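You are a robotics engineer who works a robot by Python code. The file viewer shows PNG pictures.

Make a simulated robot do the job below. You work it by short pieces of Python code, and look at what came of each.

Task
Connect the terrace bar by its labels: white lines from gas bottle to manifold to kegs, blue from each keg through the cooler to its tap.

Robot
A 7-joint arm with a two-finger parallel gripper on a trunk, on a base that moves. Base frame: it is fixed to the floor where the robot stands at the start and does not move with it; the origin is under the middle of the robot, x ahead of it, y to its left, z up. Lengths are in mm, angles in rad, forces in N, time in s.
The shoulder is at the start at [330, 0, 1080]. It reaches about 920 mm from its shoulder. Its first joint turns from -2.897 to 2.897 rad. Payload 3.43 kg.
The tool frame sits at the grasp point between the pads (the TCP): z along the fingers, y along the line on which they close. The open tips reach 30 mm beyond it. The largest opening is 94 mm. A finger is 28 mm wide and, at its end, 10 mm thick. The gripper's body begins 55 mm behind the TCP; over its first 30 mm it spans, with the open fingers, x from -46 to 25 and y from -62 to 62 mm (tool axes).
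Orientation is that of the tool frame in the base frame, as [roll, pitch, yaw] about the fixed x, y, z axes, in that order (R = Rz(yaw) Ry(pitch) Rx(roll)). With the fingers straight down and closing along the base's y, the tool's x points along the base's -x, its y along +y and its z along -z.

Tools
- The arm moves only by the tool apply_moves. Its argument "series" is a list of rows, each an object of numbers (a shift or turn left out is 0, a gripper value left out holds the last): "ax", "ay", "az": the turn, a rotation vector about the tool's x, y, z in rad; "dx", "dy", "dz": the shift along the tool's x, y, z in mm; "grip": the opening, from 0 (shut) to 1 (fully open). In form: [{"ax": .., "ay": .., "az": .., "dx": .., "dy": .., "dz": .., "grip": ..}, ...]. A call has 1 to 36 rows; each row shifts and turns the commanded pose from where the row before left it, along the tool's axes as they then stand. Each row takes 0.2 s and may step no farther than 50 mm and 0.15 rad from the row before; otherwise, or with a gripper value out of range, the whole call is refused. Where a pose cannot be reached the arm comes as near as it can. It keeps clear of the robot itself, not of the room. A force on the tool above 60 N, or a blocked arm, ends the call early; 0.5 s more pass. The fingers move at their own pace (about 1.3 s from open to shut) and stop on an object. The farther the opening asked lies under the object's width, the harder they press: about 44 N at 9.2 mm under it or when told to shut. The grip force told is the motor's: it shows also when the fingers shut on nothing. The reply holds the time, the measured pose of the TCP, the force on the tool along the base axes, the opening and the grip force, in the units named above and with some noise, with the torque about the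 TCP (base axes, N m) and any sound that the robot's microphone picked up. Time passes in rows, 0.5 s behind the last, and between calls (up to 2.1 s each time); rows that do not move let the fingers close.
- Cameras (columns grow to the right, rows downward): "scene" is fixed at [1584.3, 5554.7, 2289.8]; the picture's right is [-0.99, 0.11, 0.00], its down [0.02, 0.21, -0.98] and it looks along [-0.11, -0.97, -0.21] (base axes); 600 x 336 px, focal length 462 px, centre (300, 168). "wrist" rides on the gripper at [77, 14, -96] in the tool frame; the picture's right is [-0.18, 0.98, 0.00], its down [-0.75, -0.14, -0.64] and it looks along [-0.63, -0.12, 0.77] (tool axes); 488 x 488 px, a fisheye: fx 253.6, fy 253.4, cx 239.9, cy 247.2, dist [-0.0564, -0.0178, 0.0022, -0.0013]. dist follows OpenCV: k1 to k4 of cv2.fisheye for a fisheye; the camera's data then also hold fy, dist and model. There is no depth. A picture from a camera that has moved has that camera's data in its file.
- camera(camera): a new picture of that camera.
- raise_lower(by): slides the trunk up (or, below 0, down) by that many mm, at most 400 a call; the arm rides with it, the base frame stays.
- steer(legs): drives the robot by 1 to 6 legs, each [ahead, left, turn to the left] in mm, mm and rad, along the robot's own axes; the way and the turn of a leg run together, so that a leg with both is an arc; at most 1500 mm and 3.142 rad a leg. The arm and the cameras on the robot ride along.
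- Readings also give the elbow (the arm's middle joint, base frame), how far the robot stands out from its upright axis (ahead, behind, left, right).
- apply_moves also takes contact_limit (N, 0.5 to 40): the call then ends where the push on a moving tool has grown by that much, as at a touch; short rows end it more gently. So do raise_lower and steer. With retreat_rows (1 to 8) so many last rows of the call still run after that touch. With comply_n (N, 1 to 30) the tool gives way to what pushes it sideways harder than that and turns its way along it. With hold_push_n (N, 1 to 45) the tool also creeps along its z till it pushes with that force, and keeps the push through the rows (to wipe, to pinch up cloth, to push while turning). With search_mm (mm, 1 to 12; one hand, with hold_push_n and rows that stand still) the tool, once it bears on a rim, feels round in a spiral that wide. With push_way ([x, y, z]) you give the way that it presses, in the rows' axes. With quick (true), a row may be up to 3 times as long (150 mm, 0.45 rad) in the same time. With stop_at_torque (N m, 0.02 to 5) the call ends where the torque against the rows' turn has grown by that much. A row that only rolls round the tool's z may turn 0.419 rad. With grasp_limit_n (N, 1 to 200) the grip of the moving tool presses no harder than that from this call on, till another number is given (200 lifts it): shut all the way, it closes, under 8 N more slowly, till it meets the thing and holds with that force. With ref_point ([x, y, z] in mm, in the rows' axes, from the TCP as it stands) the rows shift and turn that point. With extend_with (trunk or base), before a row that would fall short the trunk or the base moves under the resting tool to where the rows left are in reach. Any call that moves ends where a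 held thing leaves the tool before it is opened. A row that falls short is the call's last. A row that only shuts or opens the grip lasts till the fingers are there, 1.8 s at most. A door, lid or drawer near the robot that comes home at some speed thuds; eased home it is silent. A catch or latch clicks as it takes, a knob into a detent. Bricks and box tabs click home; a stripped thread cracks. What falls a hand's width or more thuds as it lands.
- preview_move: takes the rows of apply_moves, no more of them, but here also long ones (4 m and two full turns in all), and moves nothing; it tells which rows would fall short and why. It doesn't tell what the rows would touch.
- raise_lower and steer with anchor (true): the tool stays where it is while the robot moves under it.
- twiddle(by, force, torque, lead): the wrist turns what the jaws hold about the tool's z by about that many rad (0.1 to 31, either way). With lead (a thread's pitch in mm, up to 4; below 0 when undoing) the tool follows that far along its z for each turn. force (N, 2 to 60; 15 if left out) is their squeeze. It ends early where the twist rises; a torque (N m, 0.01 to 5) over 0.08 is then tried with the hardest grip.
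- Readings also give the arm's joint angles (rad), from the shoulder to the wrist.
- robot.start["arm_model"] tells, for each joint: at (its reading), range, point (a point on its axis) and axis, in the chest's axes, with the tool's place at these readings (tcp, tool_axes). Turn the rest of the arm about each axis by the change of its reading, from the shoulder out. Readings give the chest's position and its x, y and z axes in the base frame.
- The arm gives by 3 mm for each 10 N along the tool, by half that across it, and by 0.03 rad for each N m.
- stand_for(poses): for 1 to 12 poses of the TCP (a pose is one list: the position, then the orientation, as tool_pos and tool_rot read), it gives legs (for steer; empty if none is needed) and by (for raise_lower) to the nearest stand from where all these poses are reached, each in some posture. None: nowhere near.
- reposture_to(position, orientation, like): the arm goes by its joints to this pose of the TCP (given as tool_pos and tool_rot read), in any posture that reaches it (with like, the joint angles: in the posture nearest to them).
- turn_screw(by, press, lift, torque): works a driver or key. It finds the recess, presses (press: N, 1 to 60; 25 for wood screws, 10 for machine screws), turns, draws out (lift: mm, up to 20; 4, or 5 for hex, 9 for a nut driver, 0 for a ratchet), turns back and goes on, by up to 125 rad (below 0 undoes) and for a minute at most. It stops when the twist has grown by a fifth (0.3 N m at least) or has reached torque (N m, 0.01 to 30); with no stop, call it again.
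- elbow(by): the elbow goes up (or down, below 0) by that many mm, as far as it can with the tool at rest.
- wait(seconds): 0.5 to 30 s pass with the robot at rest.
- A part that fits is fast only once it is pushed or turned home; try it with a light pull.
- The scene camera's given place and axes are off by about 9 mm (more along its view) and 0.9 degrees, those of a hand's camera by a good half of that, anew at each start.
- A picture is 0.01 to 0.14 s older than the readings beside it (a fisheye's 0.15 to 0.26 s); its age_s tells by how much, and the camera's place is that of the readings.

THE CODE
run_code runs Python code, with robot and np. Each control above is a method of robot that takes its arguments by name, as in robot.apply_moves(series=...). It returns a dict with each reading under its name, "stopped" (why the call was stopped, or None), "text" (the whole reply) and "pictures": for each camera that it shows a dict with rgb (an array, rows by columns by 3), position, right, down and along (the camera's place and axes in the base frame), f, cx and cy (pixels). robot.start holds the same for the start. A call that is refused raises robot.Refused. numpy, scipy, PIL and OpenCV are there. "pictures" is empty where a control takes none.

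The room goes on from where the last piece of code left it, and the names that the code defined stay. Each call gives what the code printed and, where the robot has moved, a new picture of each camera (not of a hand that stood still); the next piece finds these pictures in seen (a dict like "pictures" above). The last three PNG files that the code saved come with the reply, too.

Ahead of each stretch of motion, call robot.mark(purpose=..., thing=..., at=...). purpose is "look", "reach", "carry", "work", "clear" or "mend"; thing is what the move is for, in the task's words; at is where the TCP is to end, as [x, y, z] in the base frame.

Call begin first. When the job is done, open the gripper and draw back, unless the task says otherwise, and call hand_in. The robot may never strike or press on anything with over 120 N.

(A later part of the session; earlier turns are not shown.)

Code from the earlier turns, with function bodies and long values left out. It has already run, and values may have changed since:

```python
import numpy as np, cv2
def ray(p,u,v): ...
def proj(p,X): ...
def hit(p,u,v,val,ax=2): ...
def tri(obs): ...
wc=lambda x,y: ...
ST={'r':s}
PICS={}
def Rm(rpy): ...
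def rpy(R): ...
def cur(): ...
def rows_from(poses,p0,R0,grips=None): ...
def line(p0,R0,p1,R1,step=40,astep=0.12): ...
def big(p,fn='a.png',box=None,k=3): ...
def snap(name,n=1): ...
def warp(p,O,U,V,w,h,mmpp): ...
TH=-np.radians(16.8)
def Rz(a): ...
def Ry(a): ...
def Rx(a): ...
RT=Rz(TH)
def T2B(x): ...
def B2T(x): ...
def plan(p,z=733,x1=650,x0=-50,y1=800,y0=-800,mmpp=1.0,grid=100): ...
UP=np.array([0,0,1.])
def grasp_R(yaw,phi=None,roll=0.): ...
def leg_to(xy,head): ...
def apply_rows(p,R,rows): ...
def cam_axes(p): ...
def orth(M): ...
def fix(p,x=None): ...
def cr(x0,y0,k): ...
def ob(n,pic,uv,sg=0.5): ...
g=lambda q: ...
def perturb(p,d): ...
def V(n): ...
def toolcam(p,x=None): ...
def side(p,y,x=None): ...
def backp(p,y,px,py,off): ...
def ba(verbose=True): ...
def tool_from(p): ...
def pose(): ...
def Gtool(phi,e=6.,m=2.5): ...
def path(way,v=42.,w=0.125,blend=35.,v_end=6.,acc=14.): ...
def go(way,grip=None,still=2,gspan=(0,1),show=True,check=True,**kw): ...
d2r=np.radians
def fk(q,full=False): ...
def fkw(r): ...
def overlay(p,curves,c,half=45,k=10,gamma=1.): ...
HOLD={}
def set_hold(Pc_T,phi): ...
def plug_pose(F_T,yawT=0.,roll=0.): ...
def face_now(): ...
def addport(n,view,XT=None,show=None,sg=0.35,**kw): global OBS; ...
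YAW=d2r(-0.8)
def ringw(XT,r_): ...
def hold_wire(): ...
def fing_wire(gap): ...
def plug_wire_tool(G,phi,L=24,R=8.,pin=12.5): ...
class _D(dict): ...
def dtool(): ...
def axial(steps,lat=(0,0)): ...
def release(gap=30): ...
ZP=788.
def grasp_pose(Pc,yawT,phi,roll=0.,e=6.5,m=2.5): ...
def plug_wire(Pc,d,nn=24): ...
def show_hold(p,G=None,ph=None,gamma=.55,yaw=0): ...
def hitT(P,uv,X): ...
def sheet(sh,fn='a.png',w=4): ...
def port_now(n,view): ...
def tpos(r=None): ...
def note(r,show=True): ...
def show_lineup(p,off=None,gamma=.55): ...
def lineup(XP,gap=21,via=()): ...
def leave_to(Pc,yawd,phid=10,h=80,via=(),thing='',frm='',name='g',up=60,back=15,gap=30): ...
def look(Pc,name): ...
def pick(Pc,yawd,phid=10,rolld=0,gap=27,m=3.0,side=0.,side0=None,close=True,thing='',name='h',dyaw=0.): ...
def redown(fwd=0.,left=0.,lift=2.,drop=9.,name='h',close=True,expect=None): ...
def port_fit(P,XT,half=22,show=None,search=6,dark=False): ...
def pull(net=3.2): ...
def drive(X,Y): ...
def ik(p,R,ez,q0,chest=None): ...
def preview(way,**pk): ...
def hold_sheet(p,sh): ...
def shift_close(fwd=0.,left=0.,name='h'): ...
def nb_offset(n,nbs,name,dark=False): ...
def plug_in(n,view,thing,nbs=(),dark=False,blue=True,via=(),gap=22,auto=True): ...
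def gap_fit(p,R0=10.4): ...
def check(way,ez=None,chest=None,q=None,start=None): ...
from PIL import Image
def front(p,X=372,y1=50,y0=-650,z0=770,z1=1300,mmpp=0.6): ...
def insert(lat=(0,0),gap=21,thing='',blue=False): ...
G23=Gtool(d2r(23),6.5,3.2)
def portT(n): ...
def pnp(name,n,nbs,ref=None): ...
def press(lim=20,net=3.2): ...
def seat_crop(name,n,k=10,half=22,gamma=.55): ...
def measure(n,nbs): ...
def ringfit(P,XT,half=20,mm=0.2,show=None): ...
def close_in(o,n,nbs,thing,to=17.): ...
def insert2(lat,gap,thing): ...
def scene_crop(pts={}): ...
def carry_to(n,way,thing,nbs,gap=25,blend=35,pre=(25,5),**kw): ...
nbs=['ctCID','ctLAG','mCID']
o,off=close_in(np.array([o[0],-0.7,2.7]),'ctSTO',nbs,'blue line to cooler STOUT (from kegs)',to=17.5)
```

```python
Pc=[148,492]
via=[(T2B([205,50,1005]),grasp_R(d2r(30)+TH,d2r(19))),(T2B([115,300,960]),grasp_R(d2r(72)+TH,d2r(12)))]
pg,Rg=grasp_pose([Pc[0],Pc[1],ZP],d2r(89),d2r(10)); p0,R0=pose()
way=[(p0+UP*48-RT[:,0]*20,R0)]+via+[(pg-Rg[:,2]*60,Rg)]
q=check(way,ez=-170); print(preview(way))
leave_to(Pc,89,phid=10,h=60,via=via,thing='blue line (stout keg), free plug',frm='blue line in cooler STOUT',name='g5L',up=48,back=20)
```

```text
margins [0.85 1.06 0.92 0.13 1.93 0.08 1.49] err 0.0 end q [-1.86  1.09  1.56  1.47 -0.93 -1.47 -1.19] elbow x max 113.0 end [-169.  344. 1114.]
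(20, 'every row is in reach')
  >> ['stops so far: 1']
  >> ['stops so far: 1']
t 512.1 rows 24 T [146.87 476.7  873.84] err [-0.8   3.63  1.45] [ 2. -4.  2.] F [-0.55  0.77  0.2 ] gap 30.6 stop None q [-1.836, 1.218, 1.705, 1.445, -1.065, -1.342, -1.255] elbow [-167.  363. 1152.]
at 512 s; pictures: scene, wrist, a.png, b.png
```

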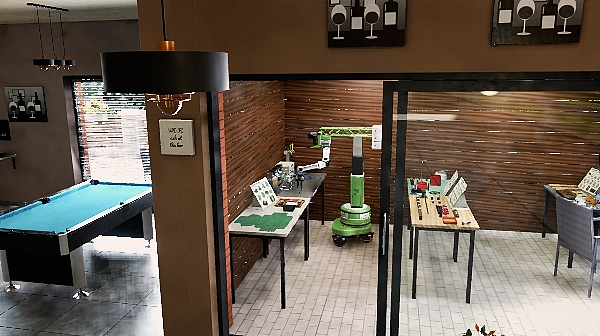

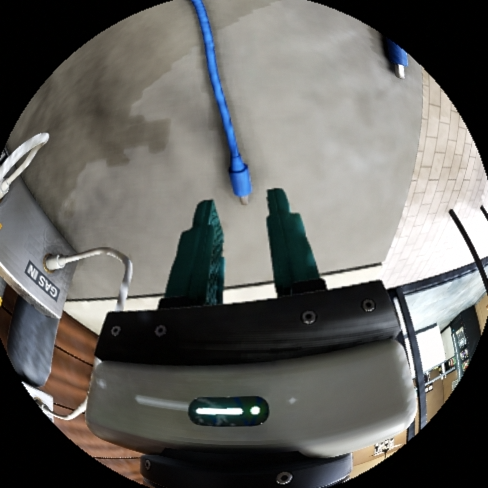

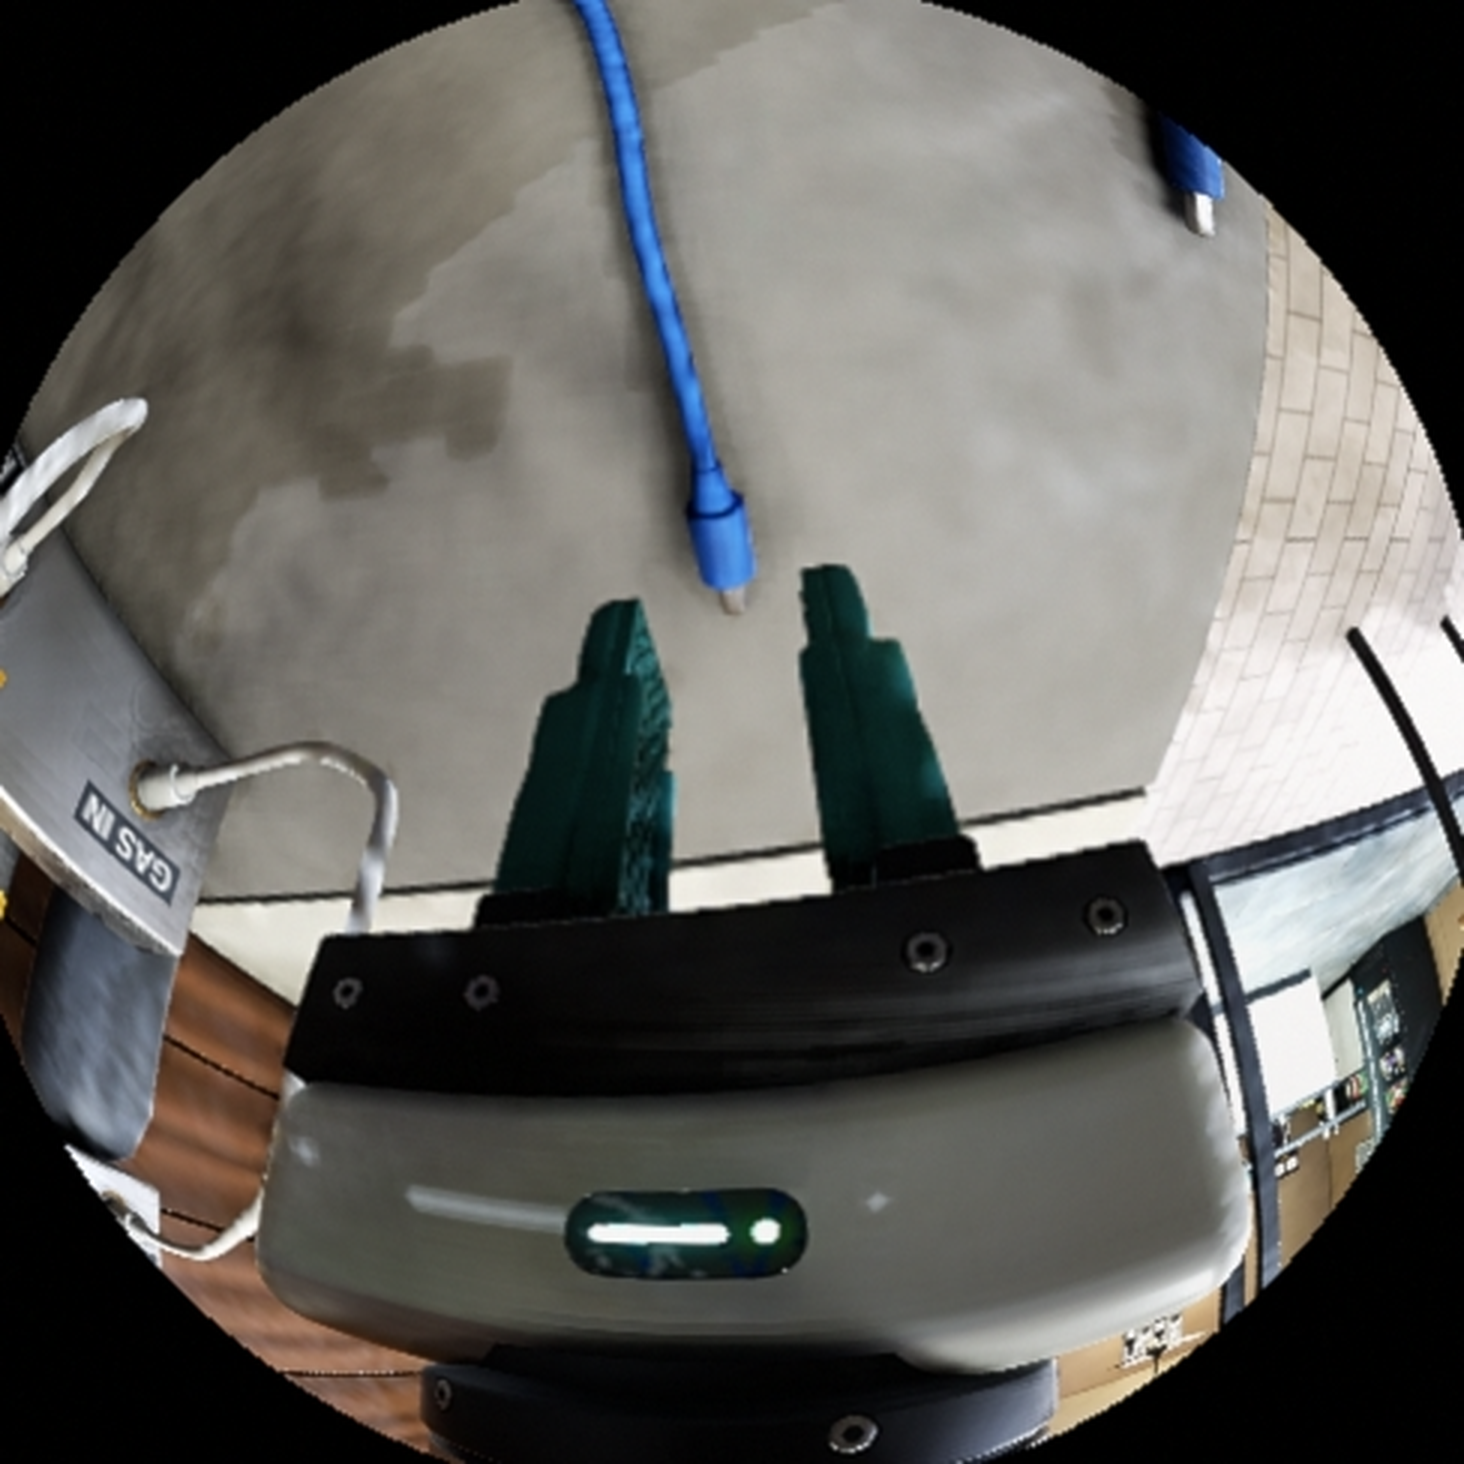

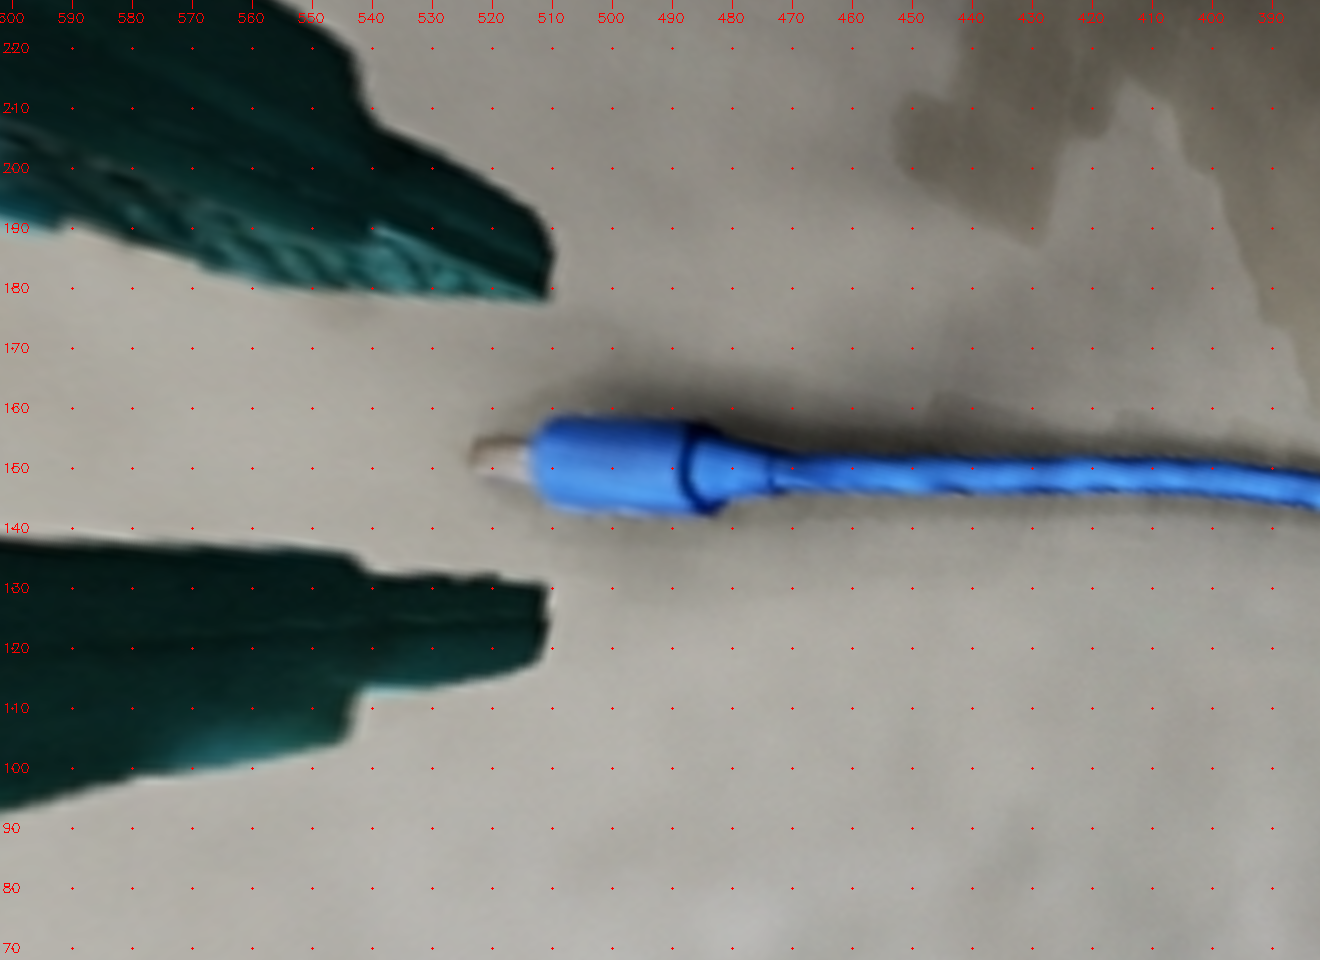

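```python
pick([150.4,496.5],88,phid=10,gap=30,m=6.0,thing='blue line (stout keg), free plug',name='h5L')
```

```text
>> ['stops so far: 1', 'stopped in row 11']
touch True off plan [ 1.08 -1.56 -0.59] F [-0.41 -1.06  1.3 ]
t 517.4 T [152.23 482.18 811.7 ] F [-0.71 -0.42  1.  ] gap 13.6 43.9 ['stops so far: 1']
at 517 s; pictures: scene, wrist, a.png
```

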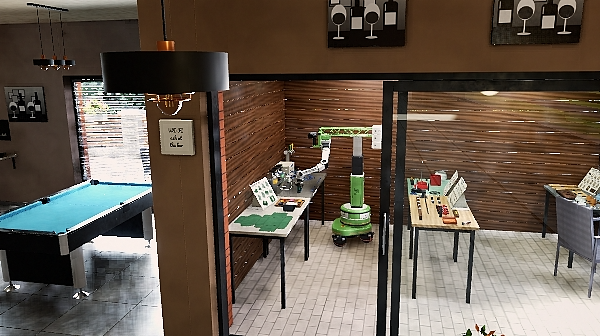

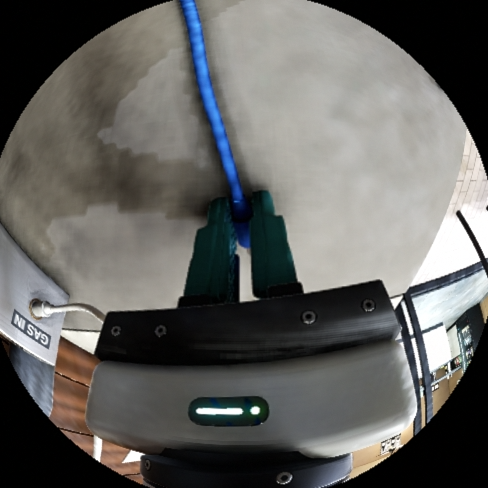

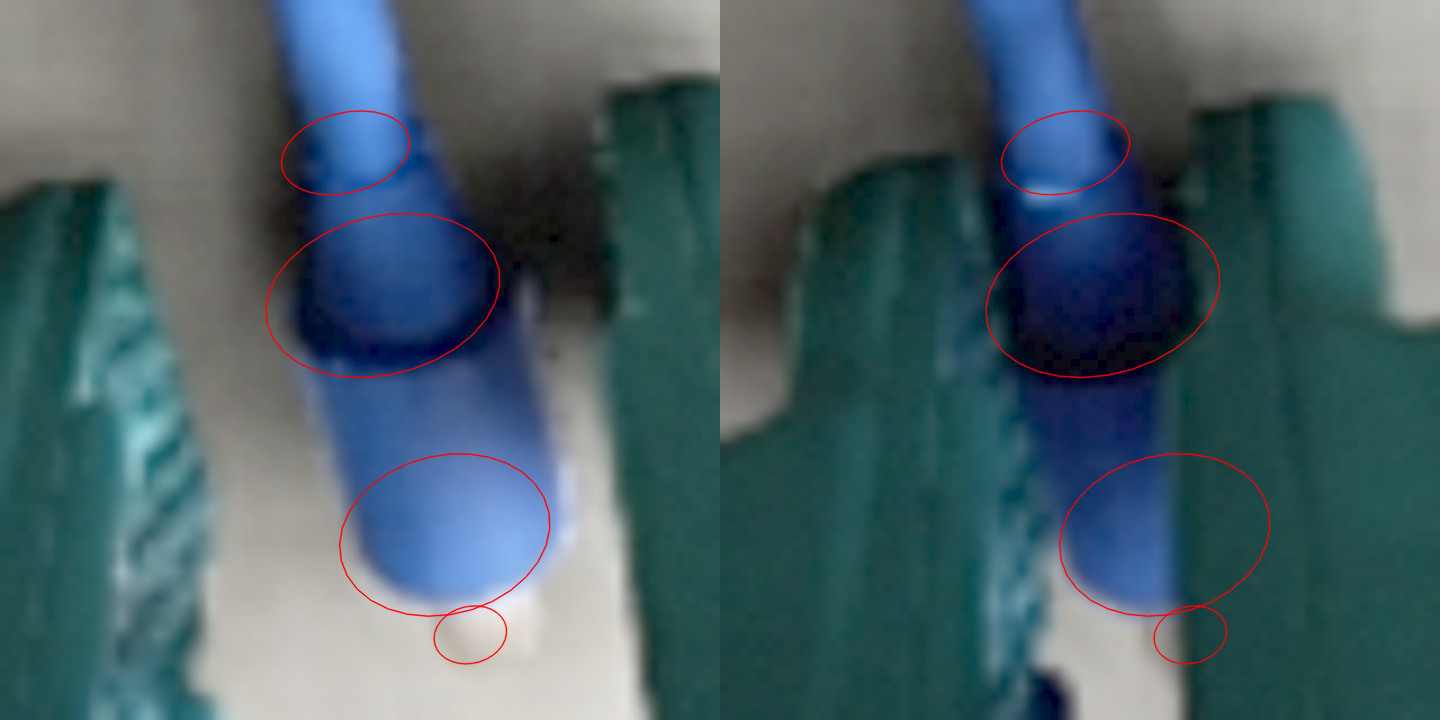

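```python
HOLD.update(G=Gtool(d2r(10),7,6.0),phi=d2r(10),light=False); ZB=0.3
p0,R0=pose()
way=[(p0+UP*55-RT[:,0]*12-RT[:,1]*10,R0),plug_pose([150,390,990],d2r(66)),plug_pose([300,270,1038],d2r(16))]
check(way+[plug_pose(portT('stoOUT'),YAW)],ez=-80)
nbs=['cidOUT','cidGAS','stoGAS','lagOUT']
o,off=carry_to('stoOUT',way,'blue line to stout keg OUT',nbs,gap=25,pre=(22,10),blend=45)
```

```text
margins [0.93 0.76 0.51 0.6  1.55 0.37 1.69] err 0.0 end q [-1.13  1.33  1.39  1.32 -1.27 -1.51 -0.13] elbow x max 77.0 end [  77.  330. 1205.]
  >> ['stops so far: 1']
t 522.0 rows 23 T [ 407.2   252.83 1027.02] err [-0.53 -0.13 -0.9 ] [-4. -3.  3.] F [-0.22  0.04 -0.3 ] gap 13.6 stop None q [-1.208, 1.396, 1.501, 1.417, -1.356, -1.438, -0.192] elbow [  54.  348. 1223.]
  cidOUT [-0.  -1.6  0.4] 0.094
  cidGAS [-0.  -1.6 -0.8] 0.082
  stoGAS [ 0.   0.4 -0.8] 0.092
  lagOUT [0.  0.6 0.2] 0.078
shift [-1.4 -0.1  0.7] sd [0.3 0.3 0.3] res [-0.  -0.6  0.2  0.4 -0.1  0.5  0.1 -0.5] => gap,left,up [24.06 -0.1   1.39]
between the fingers: left,up [-0.5   2.25]
at 522 s; pictures: scene, wrist, c.png, a.png, b.png
```

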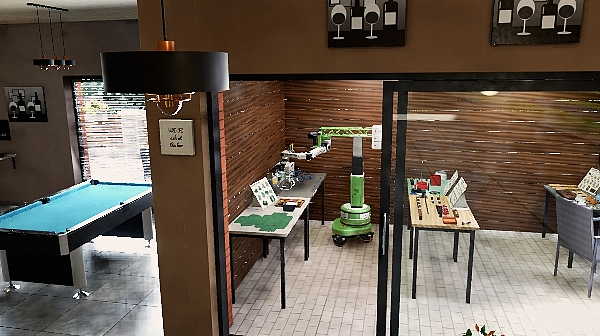

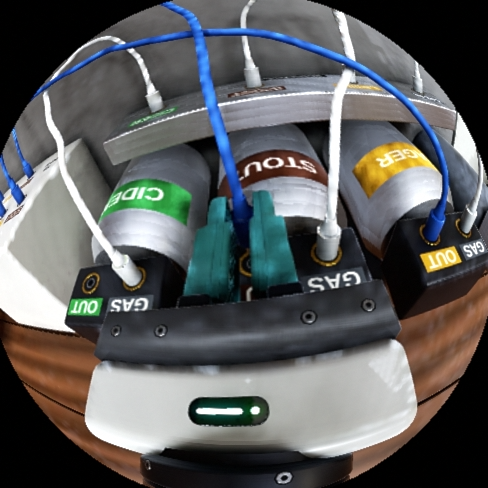

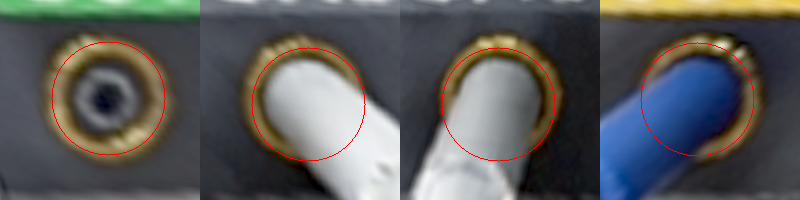

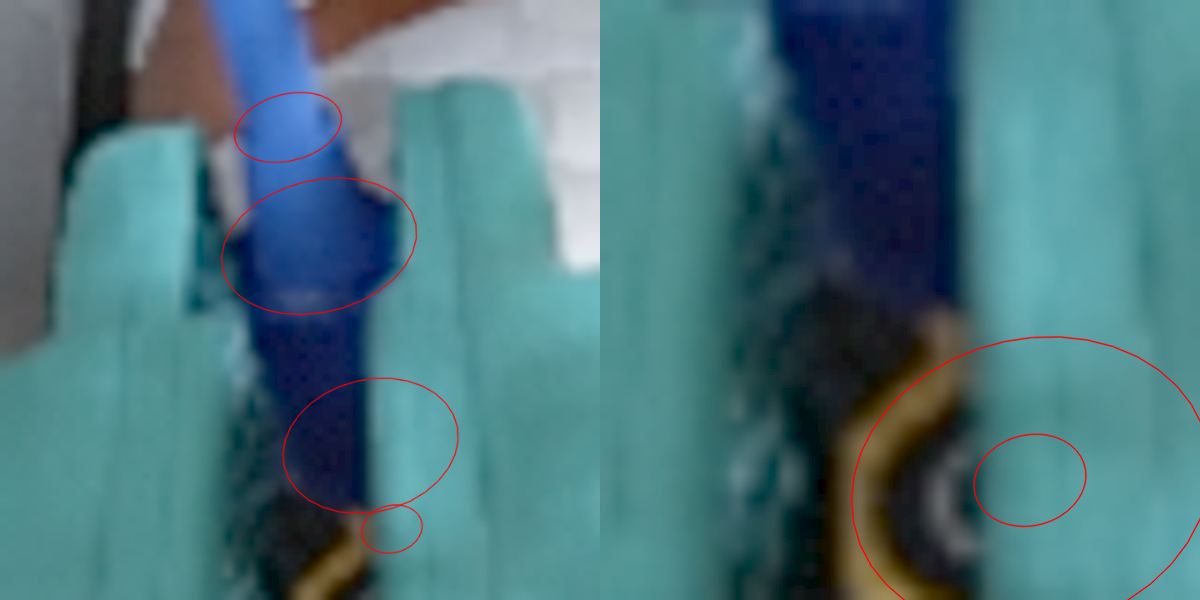

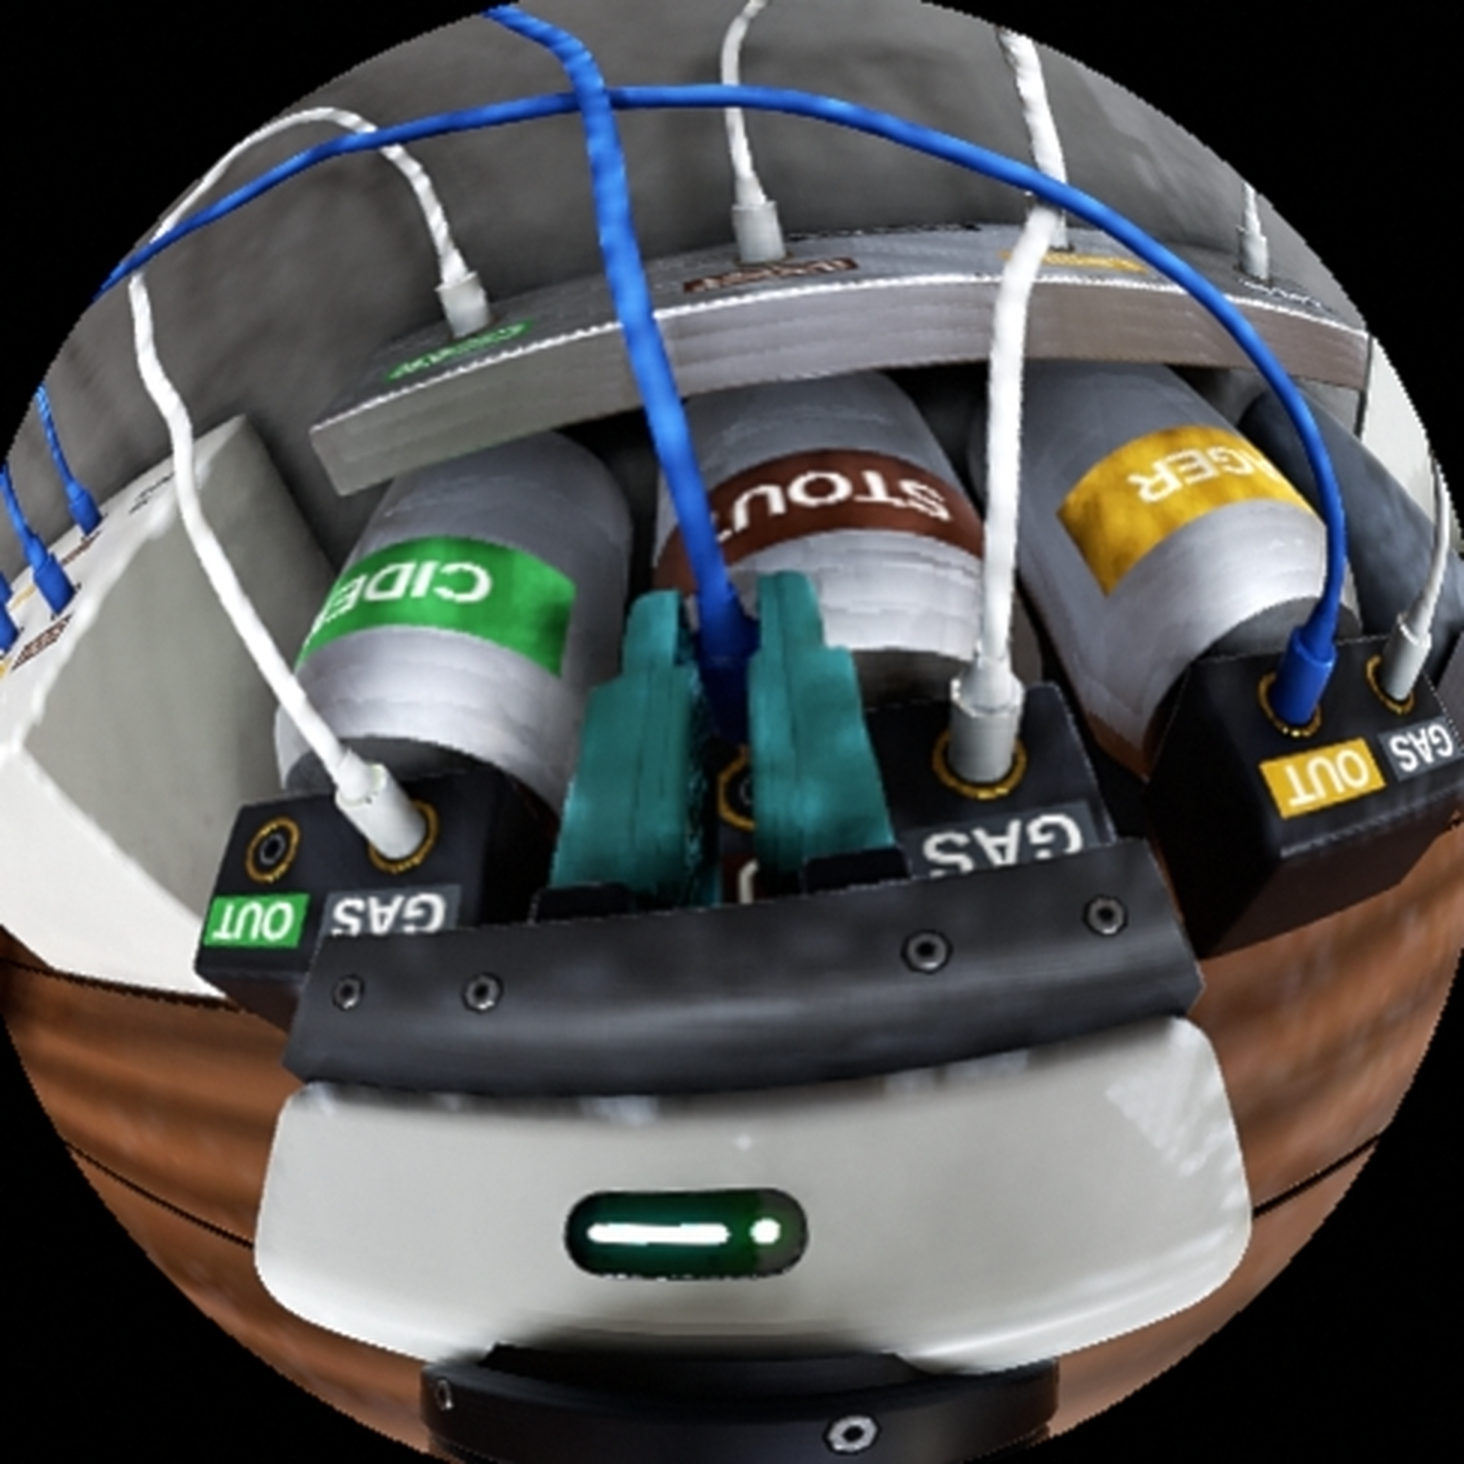

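```python
print(insert((-0.4,1.4),gap=o[0]+0.6,thing='blue line into stout keg OUT',blue=True)); print(B2T(ST['r']['elbow']))
```

```text
t 524.1 T [ 426.33  252.81 1028.5 ] F [-5.84 -0.72  1.2 ] gap 13.6 44.3 ['stops so far: 1']
advance 19.8
t 527.1 T [ 433.24  252.39 1027.1 ] F [-5.96 -1.38  3.  ] gap 13.6 44.5 ['heard: snap', 'stops so far: 1', 'stopped in row 13']
advance [26.7 -0.6  2.2]
t 529.0 T [ 432.8   252.47 1026.6 ] F [-0.45 -1.28  0.9 ] gap 13.6 43.9 ['stops so far: 1', 'stopped in row 7:']
pull 8.0 moved -0.4
True
[  83.37  329.67 1224.1 ]
at 529 s; pictures: scene, wrist, b.png
```

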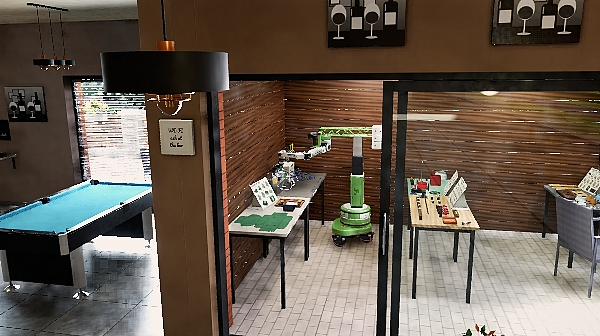

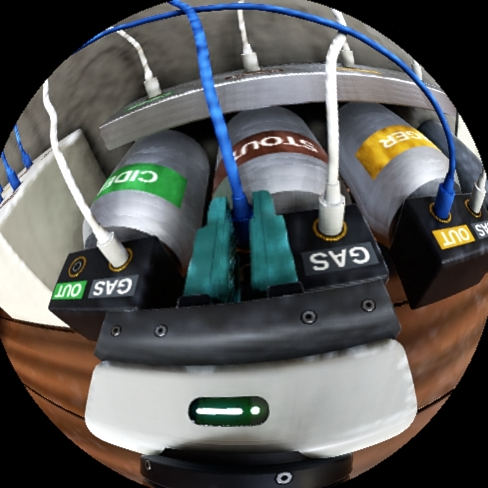

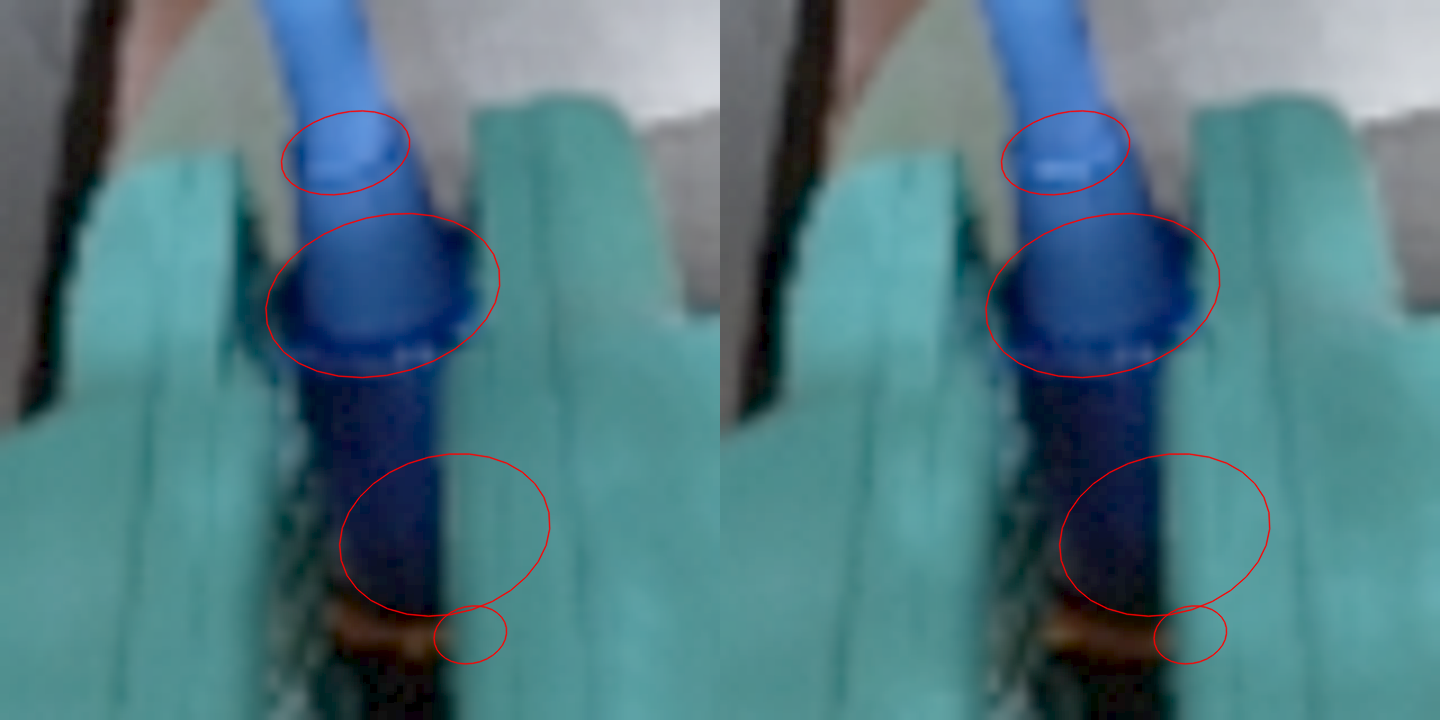

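```python
scene_crop()
Pc=[3,-283]
via=[(T2B([250,130,1065]),grasp_R(d2r(-25)+TH,d2r(13))),(T2B([90,-140,975]),grasp_R(d2r(-65)+TH,d2r(20)))]
pg,Rg=grasp_pose([Pc[0],Pc[1],ZP],d2r(-90),d2r(23)); p0,R0=pose()
way=[(p0+UP*42-RT[:,0]*25,R0)]+via+[(pg-Rg[:,2]*60,Rg)]
for ez in(-100,-170,-230): q=check(way+[(pg,Rg)],ez=ez)
print(preview(way+[(pg-UP*3,Rg)]))
```

```text
margins [1.43 0.8  0.26 0.01 1.52 0.29 1.88] err 0.0 end q [ 0.09  1.36  2.3   2.17 -0.54 -0.92 -1.12] elbow x max 246.0 end [ 241.  -42. 1185.]
margins [1.46 1.01 0.37 0.01 1.62 0.04 2.25] err 0.0 end q [-0.16  1.15  2.19  2.16 -0.59 -1.04 -0.75] elbow x max 218.0 end [ 218.   40. 1115.]
margins [ 1.5   1.21  0.43  0.01  1.72 -0.22  2.55] err 0.0 end q [-0.38  0.96  2.14  2.16 -0.59 -1.16 -0.46] elbow x max 170.0 end [ 170.   95. 1055.]
(22, 'every row is in reach')
at 529 s; pictures: scene, wrist, a.png
```

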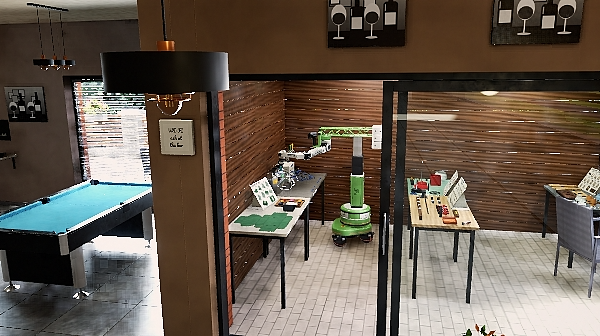

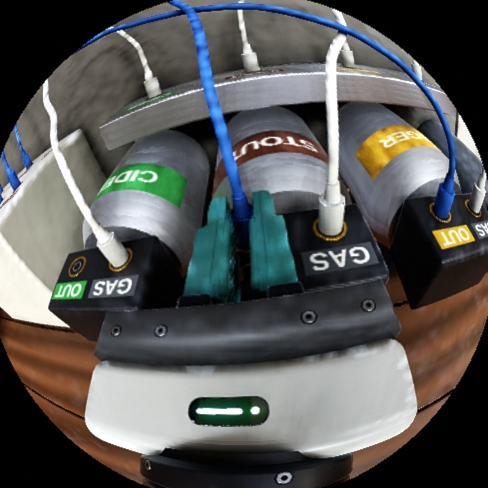

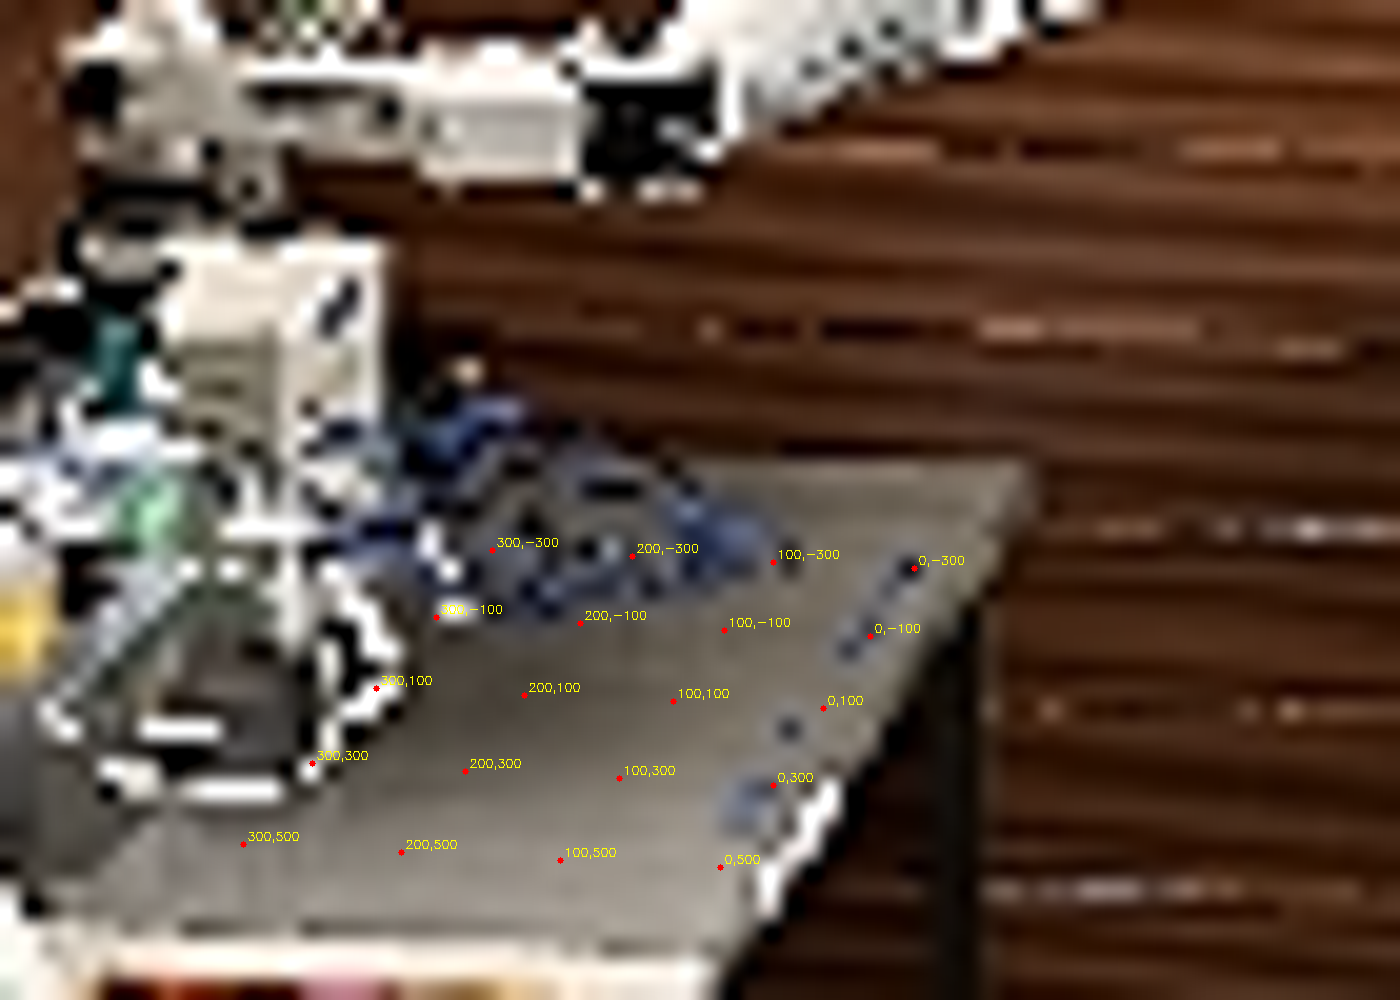

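```python
via=[(T2B([295,70,1060]),grasp_R(d2r(-20)+TH,d2r(13))),(T2B([165,-200,935]),grasp_R(d2r(-62)+TH,d2r(19)))]
way=[(p0+UP*42-RT[:,0]*25,R0)]+via+[(pg-Rg[:,2]*60,Rg)]
q=check(way,ez=-120); print(preview(way))
leave_to(Pc,-90,phid=23,h=60,via=via,thing='blue line (cider keg), right plug',frm='blue line in stout keg OUT',name='g1R',up=42,back=25)
```

```text
margins [1.65 0.87 0.4  0.23 1.62 0.22 2.15] err 0.0 end q [-0.16  1.3   2.16  2.33 -0.65 -1.09 -0.85] elbow x max 239.0 end [ 239.   44. 1165.]
(21, 'every row is in reach')
  >> ['stops so far: 1']
  >> ['stops so far: 1']
t 534.8 rows 25 T [   3.49 -245.85  868.49] err [ 0.49 -0.48 -0.94] [ 7. -4.  1.] F [-0.2  -0.37 -0.9 ] gap 30.6 stop None q [-0.473, 0.972, 2.075, 2.328, -0.653, -1.307, -0.422] elbow [ 168.  125. 1063.]
at 535 s; pictures: scene, wrist, a.png, b.png
```

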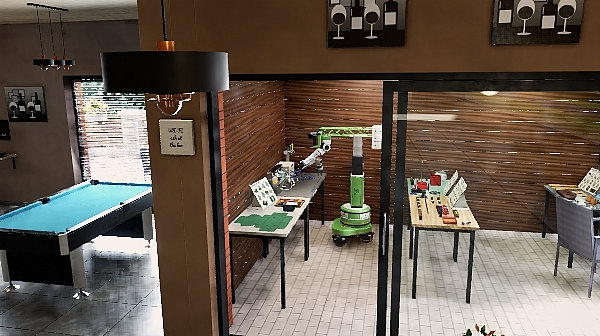

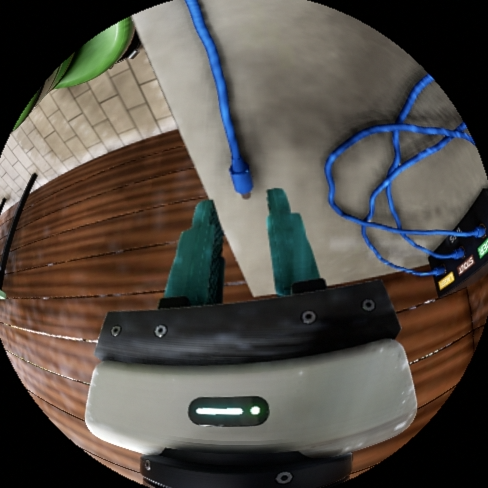

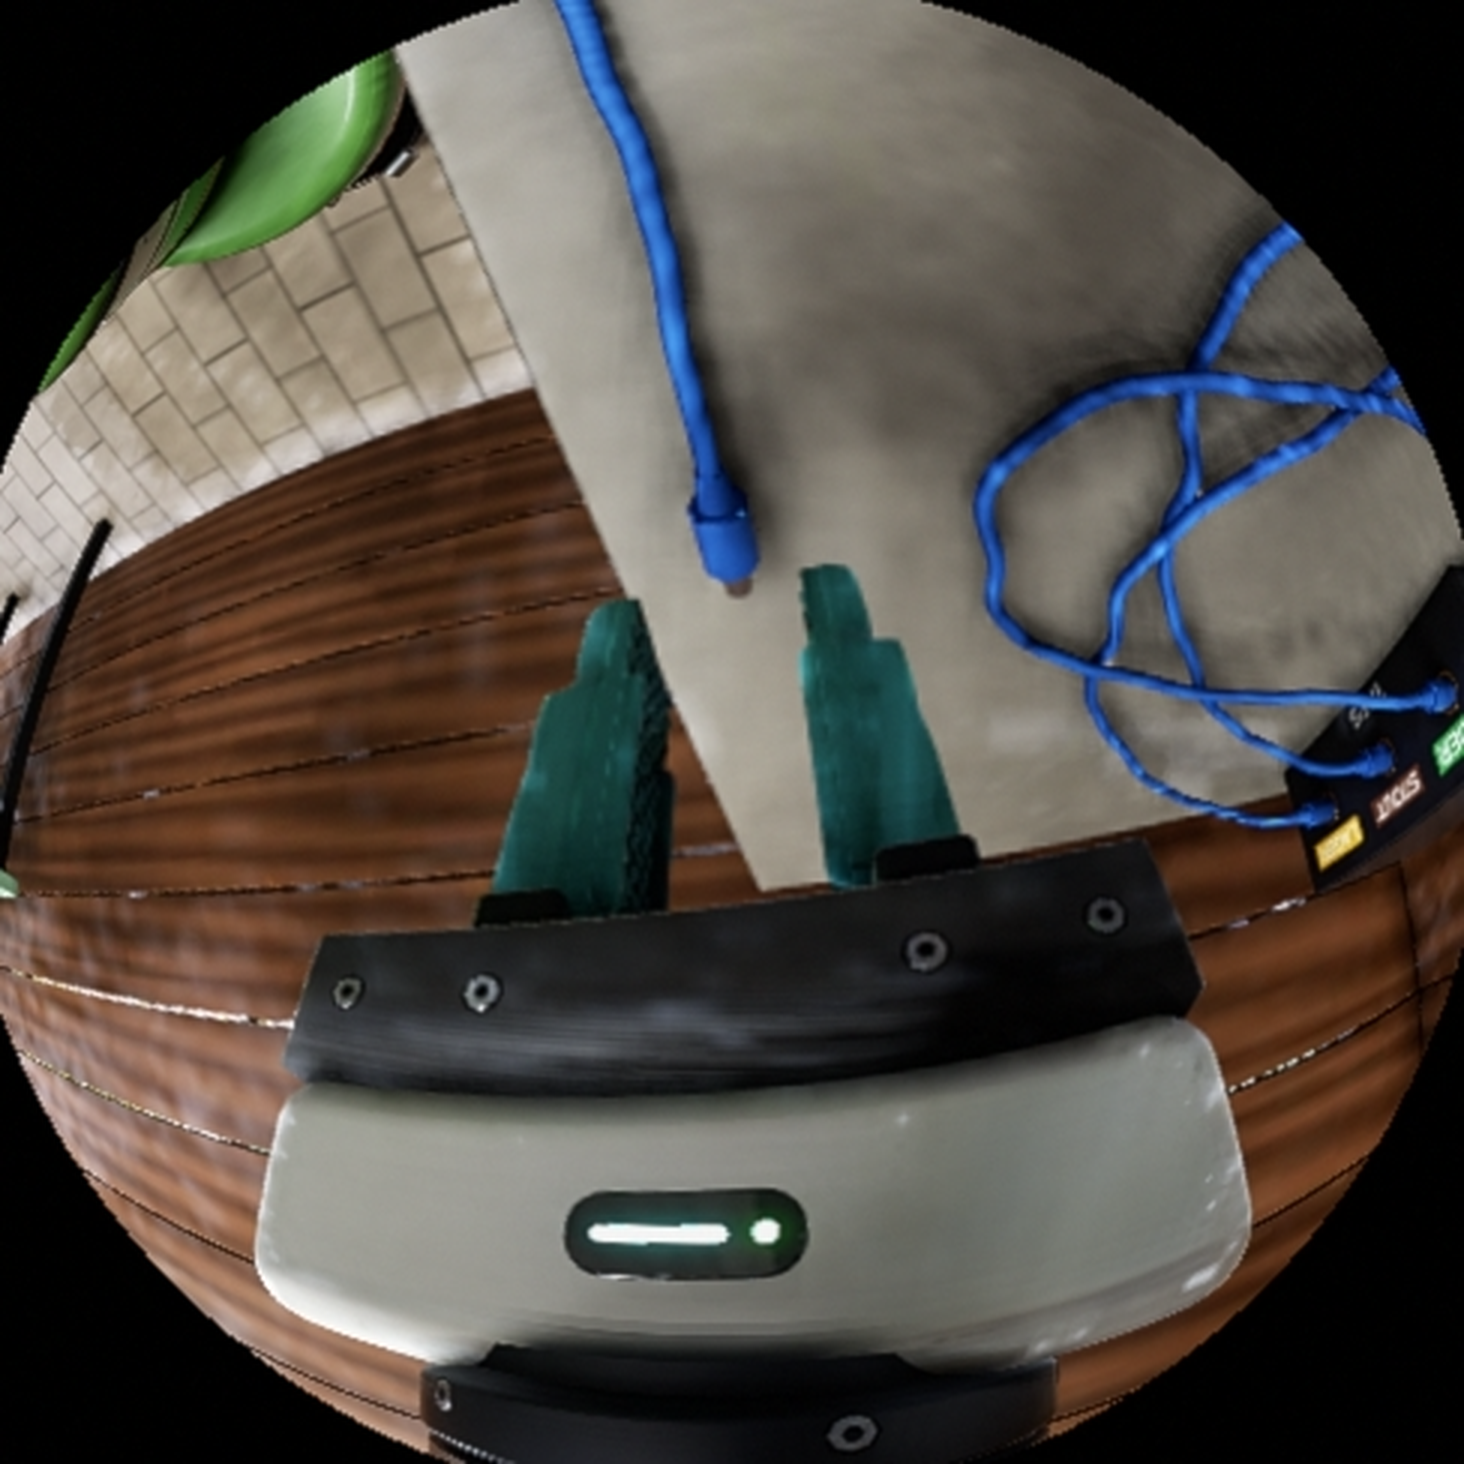

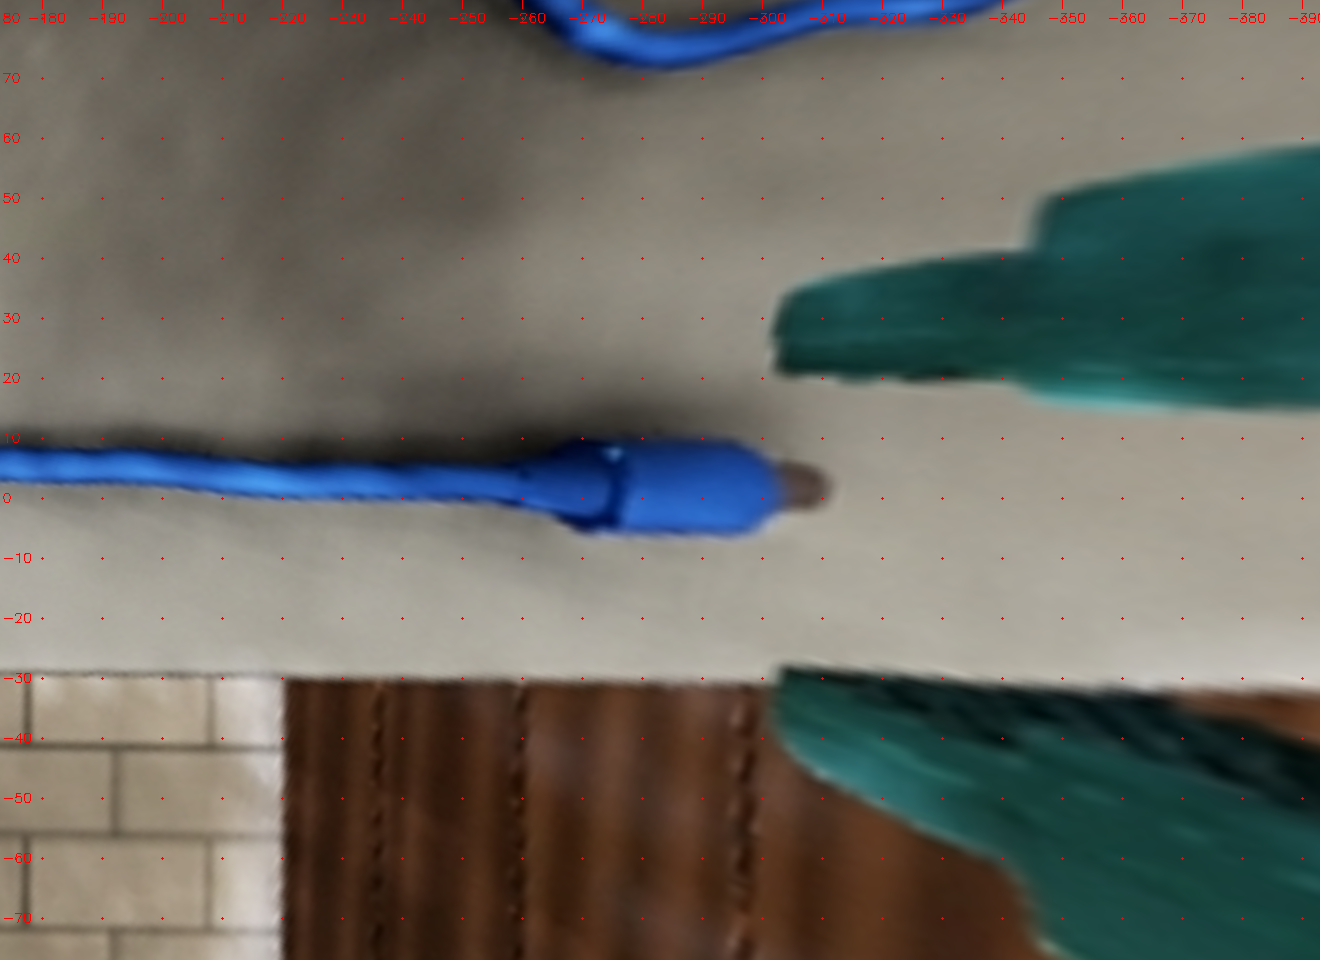

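```python
pick([2,-279.5],-90,phid=23,gap=28,m=3.6,close=False,thing='blue line (cider keg), right plug',name='h1R'); print(ST['r']['joint angles'],B2T(ST['r']['elbow']))
pc,Rc=pose(); print('lowest',min(B2T(pc+Rc@np.array([13,y,30]))[2] for y in(-20,20)))
Image.fromarray(np.hstack([cv2.resize(show_hold(PICS[k],G23,d2r(24.5),gamma=.45),(600,600)) for k in ('h1R_open','h9L_open')])).save('a.png')
```

```text
>> ['stops so far: 1', 'stopped in row 11']
touch True off plan [ 0.52 -0.99  0.85] F [ 0.25 -0.13  1.3 ]
[-0.45, 0.909, 2.143, 2.175, -0.579, -1.189, -0.391] [ 155.02  112.09 1042.6 ]
lowest 781.4216938680286
at 539 s; pictures: scene, wrist, a.png
```

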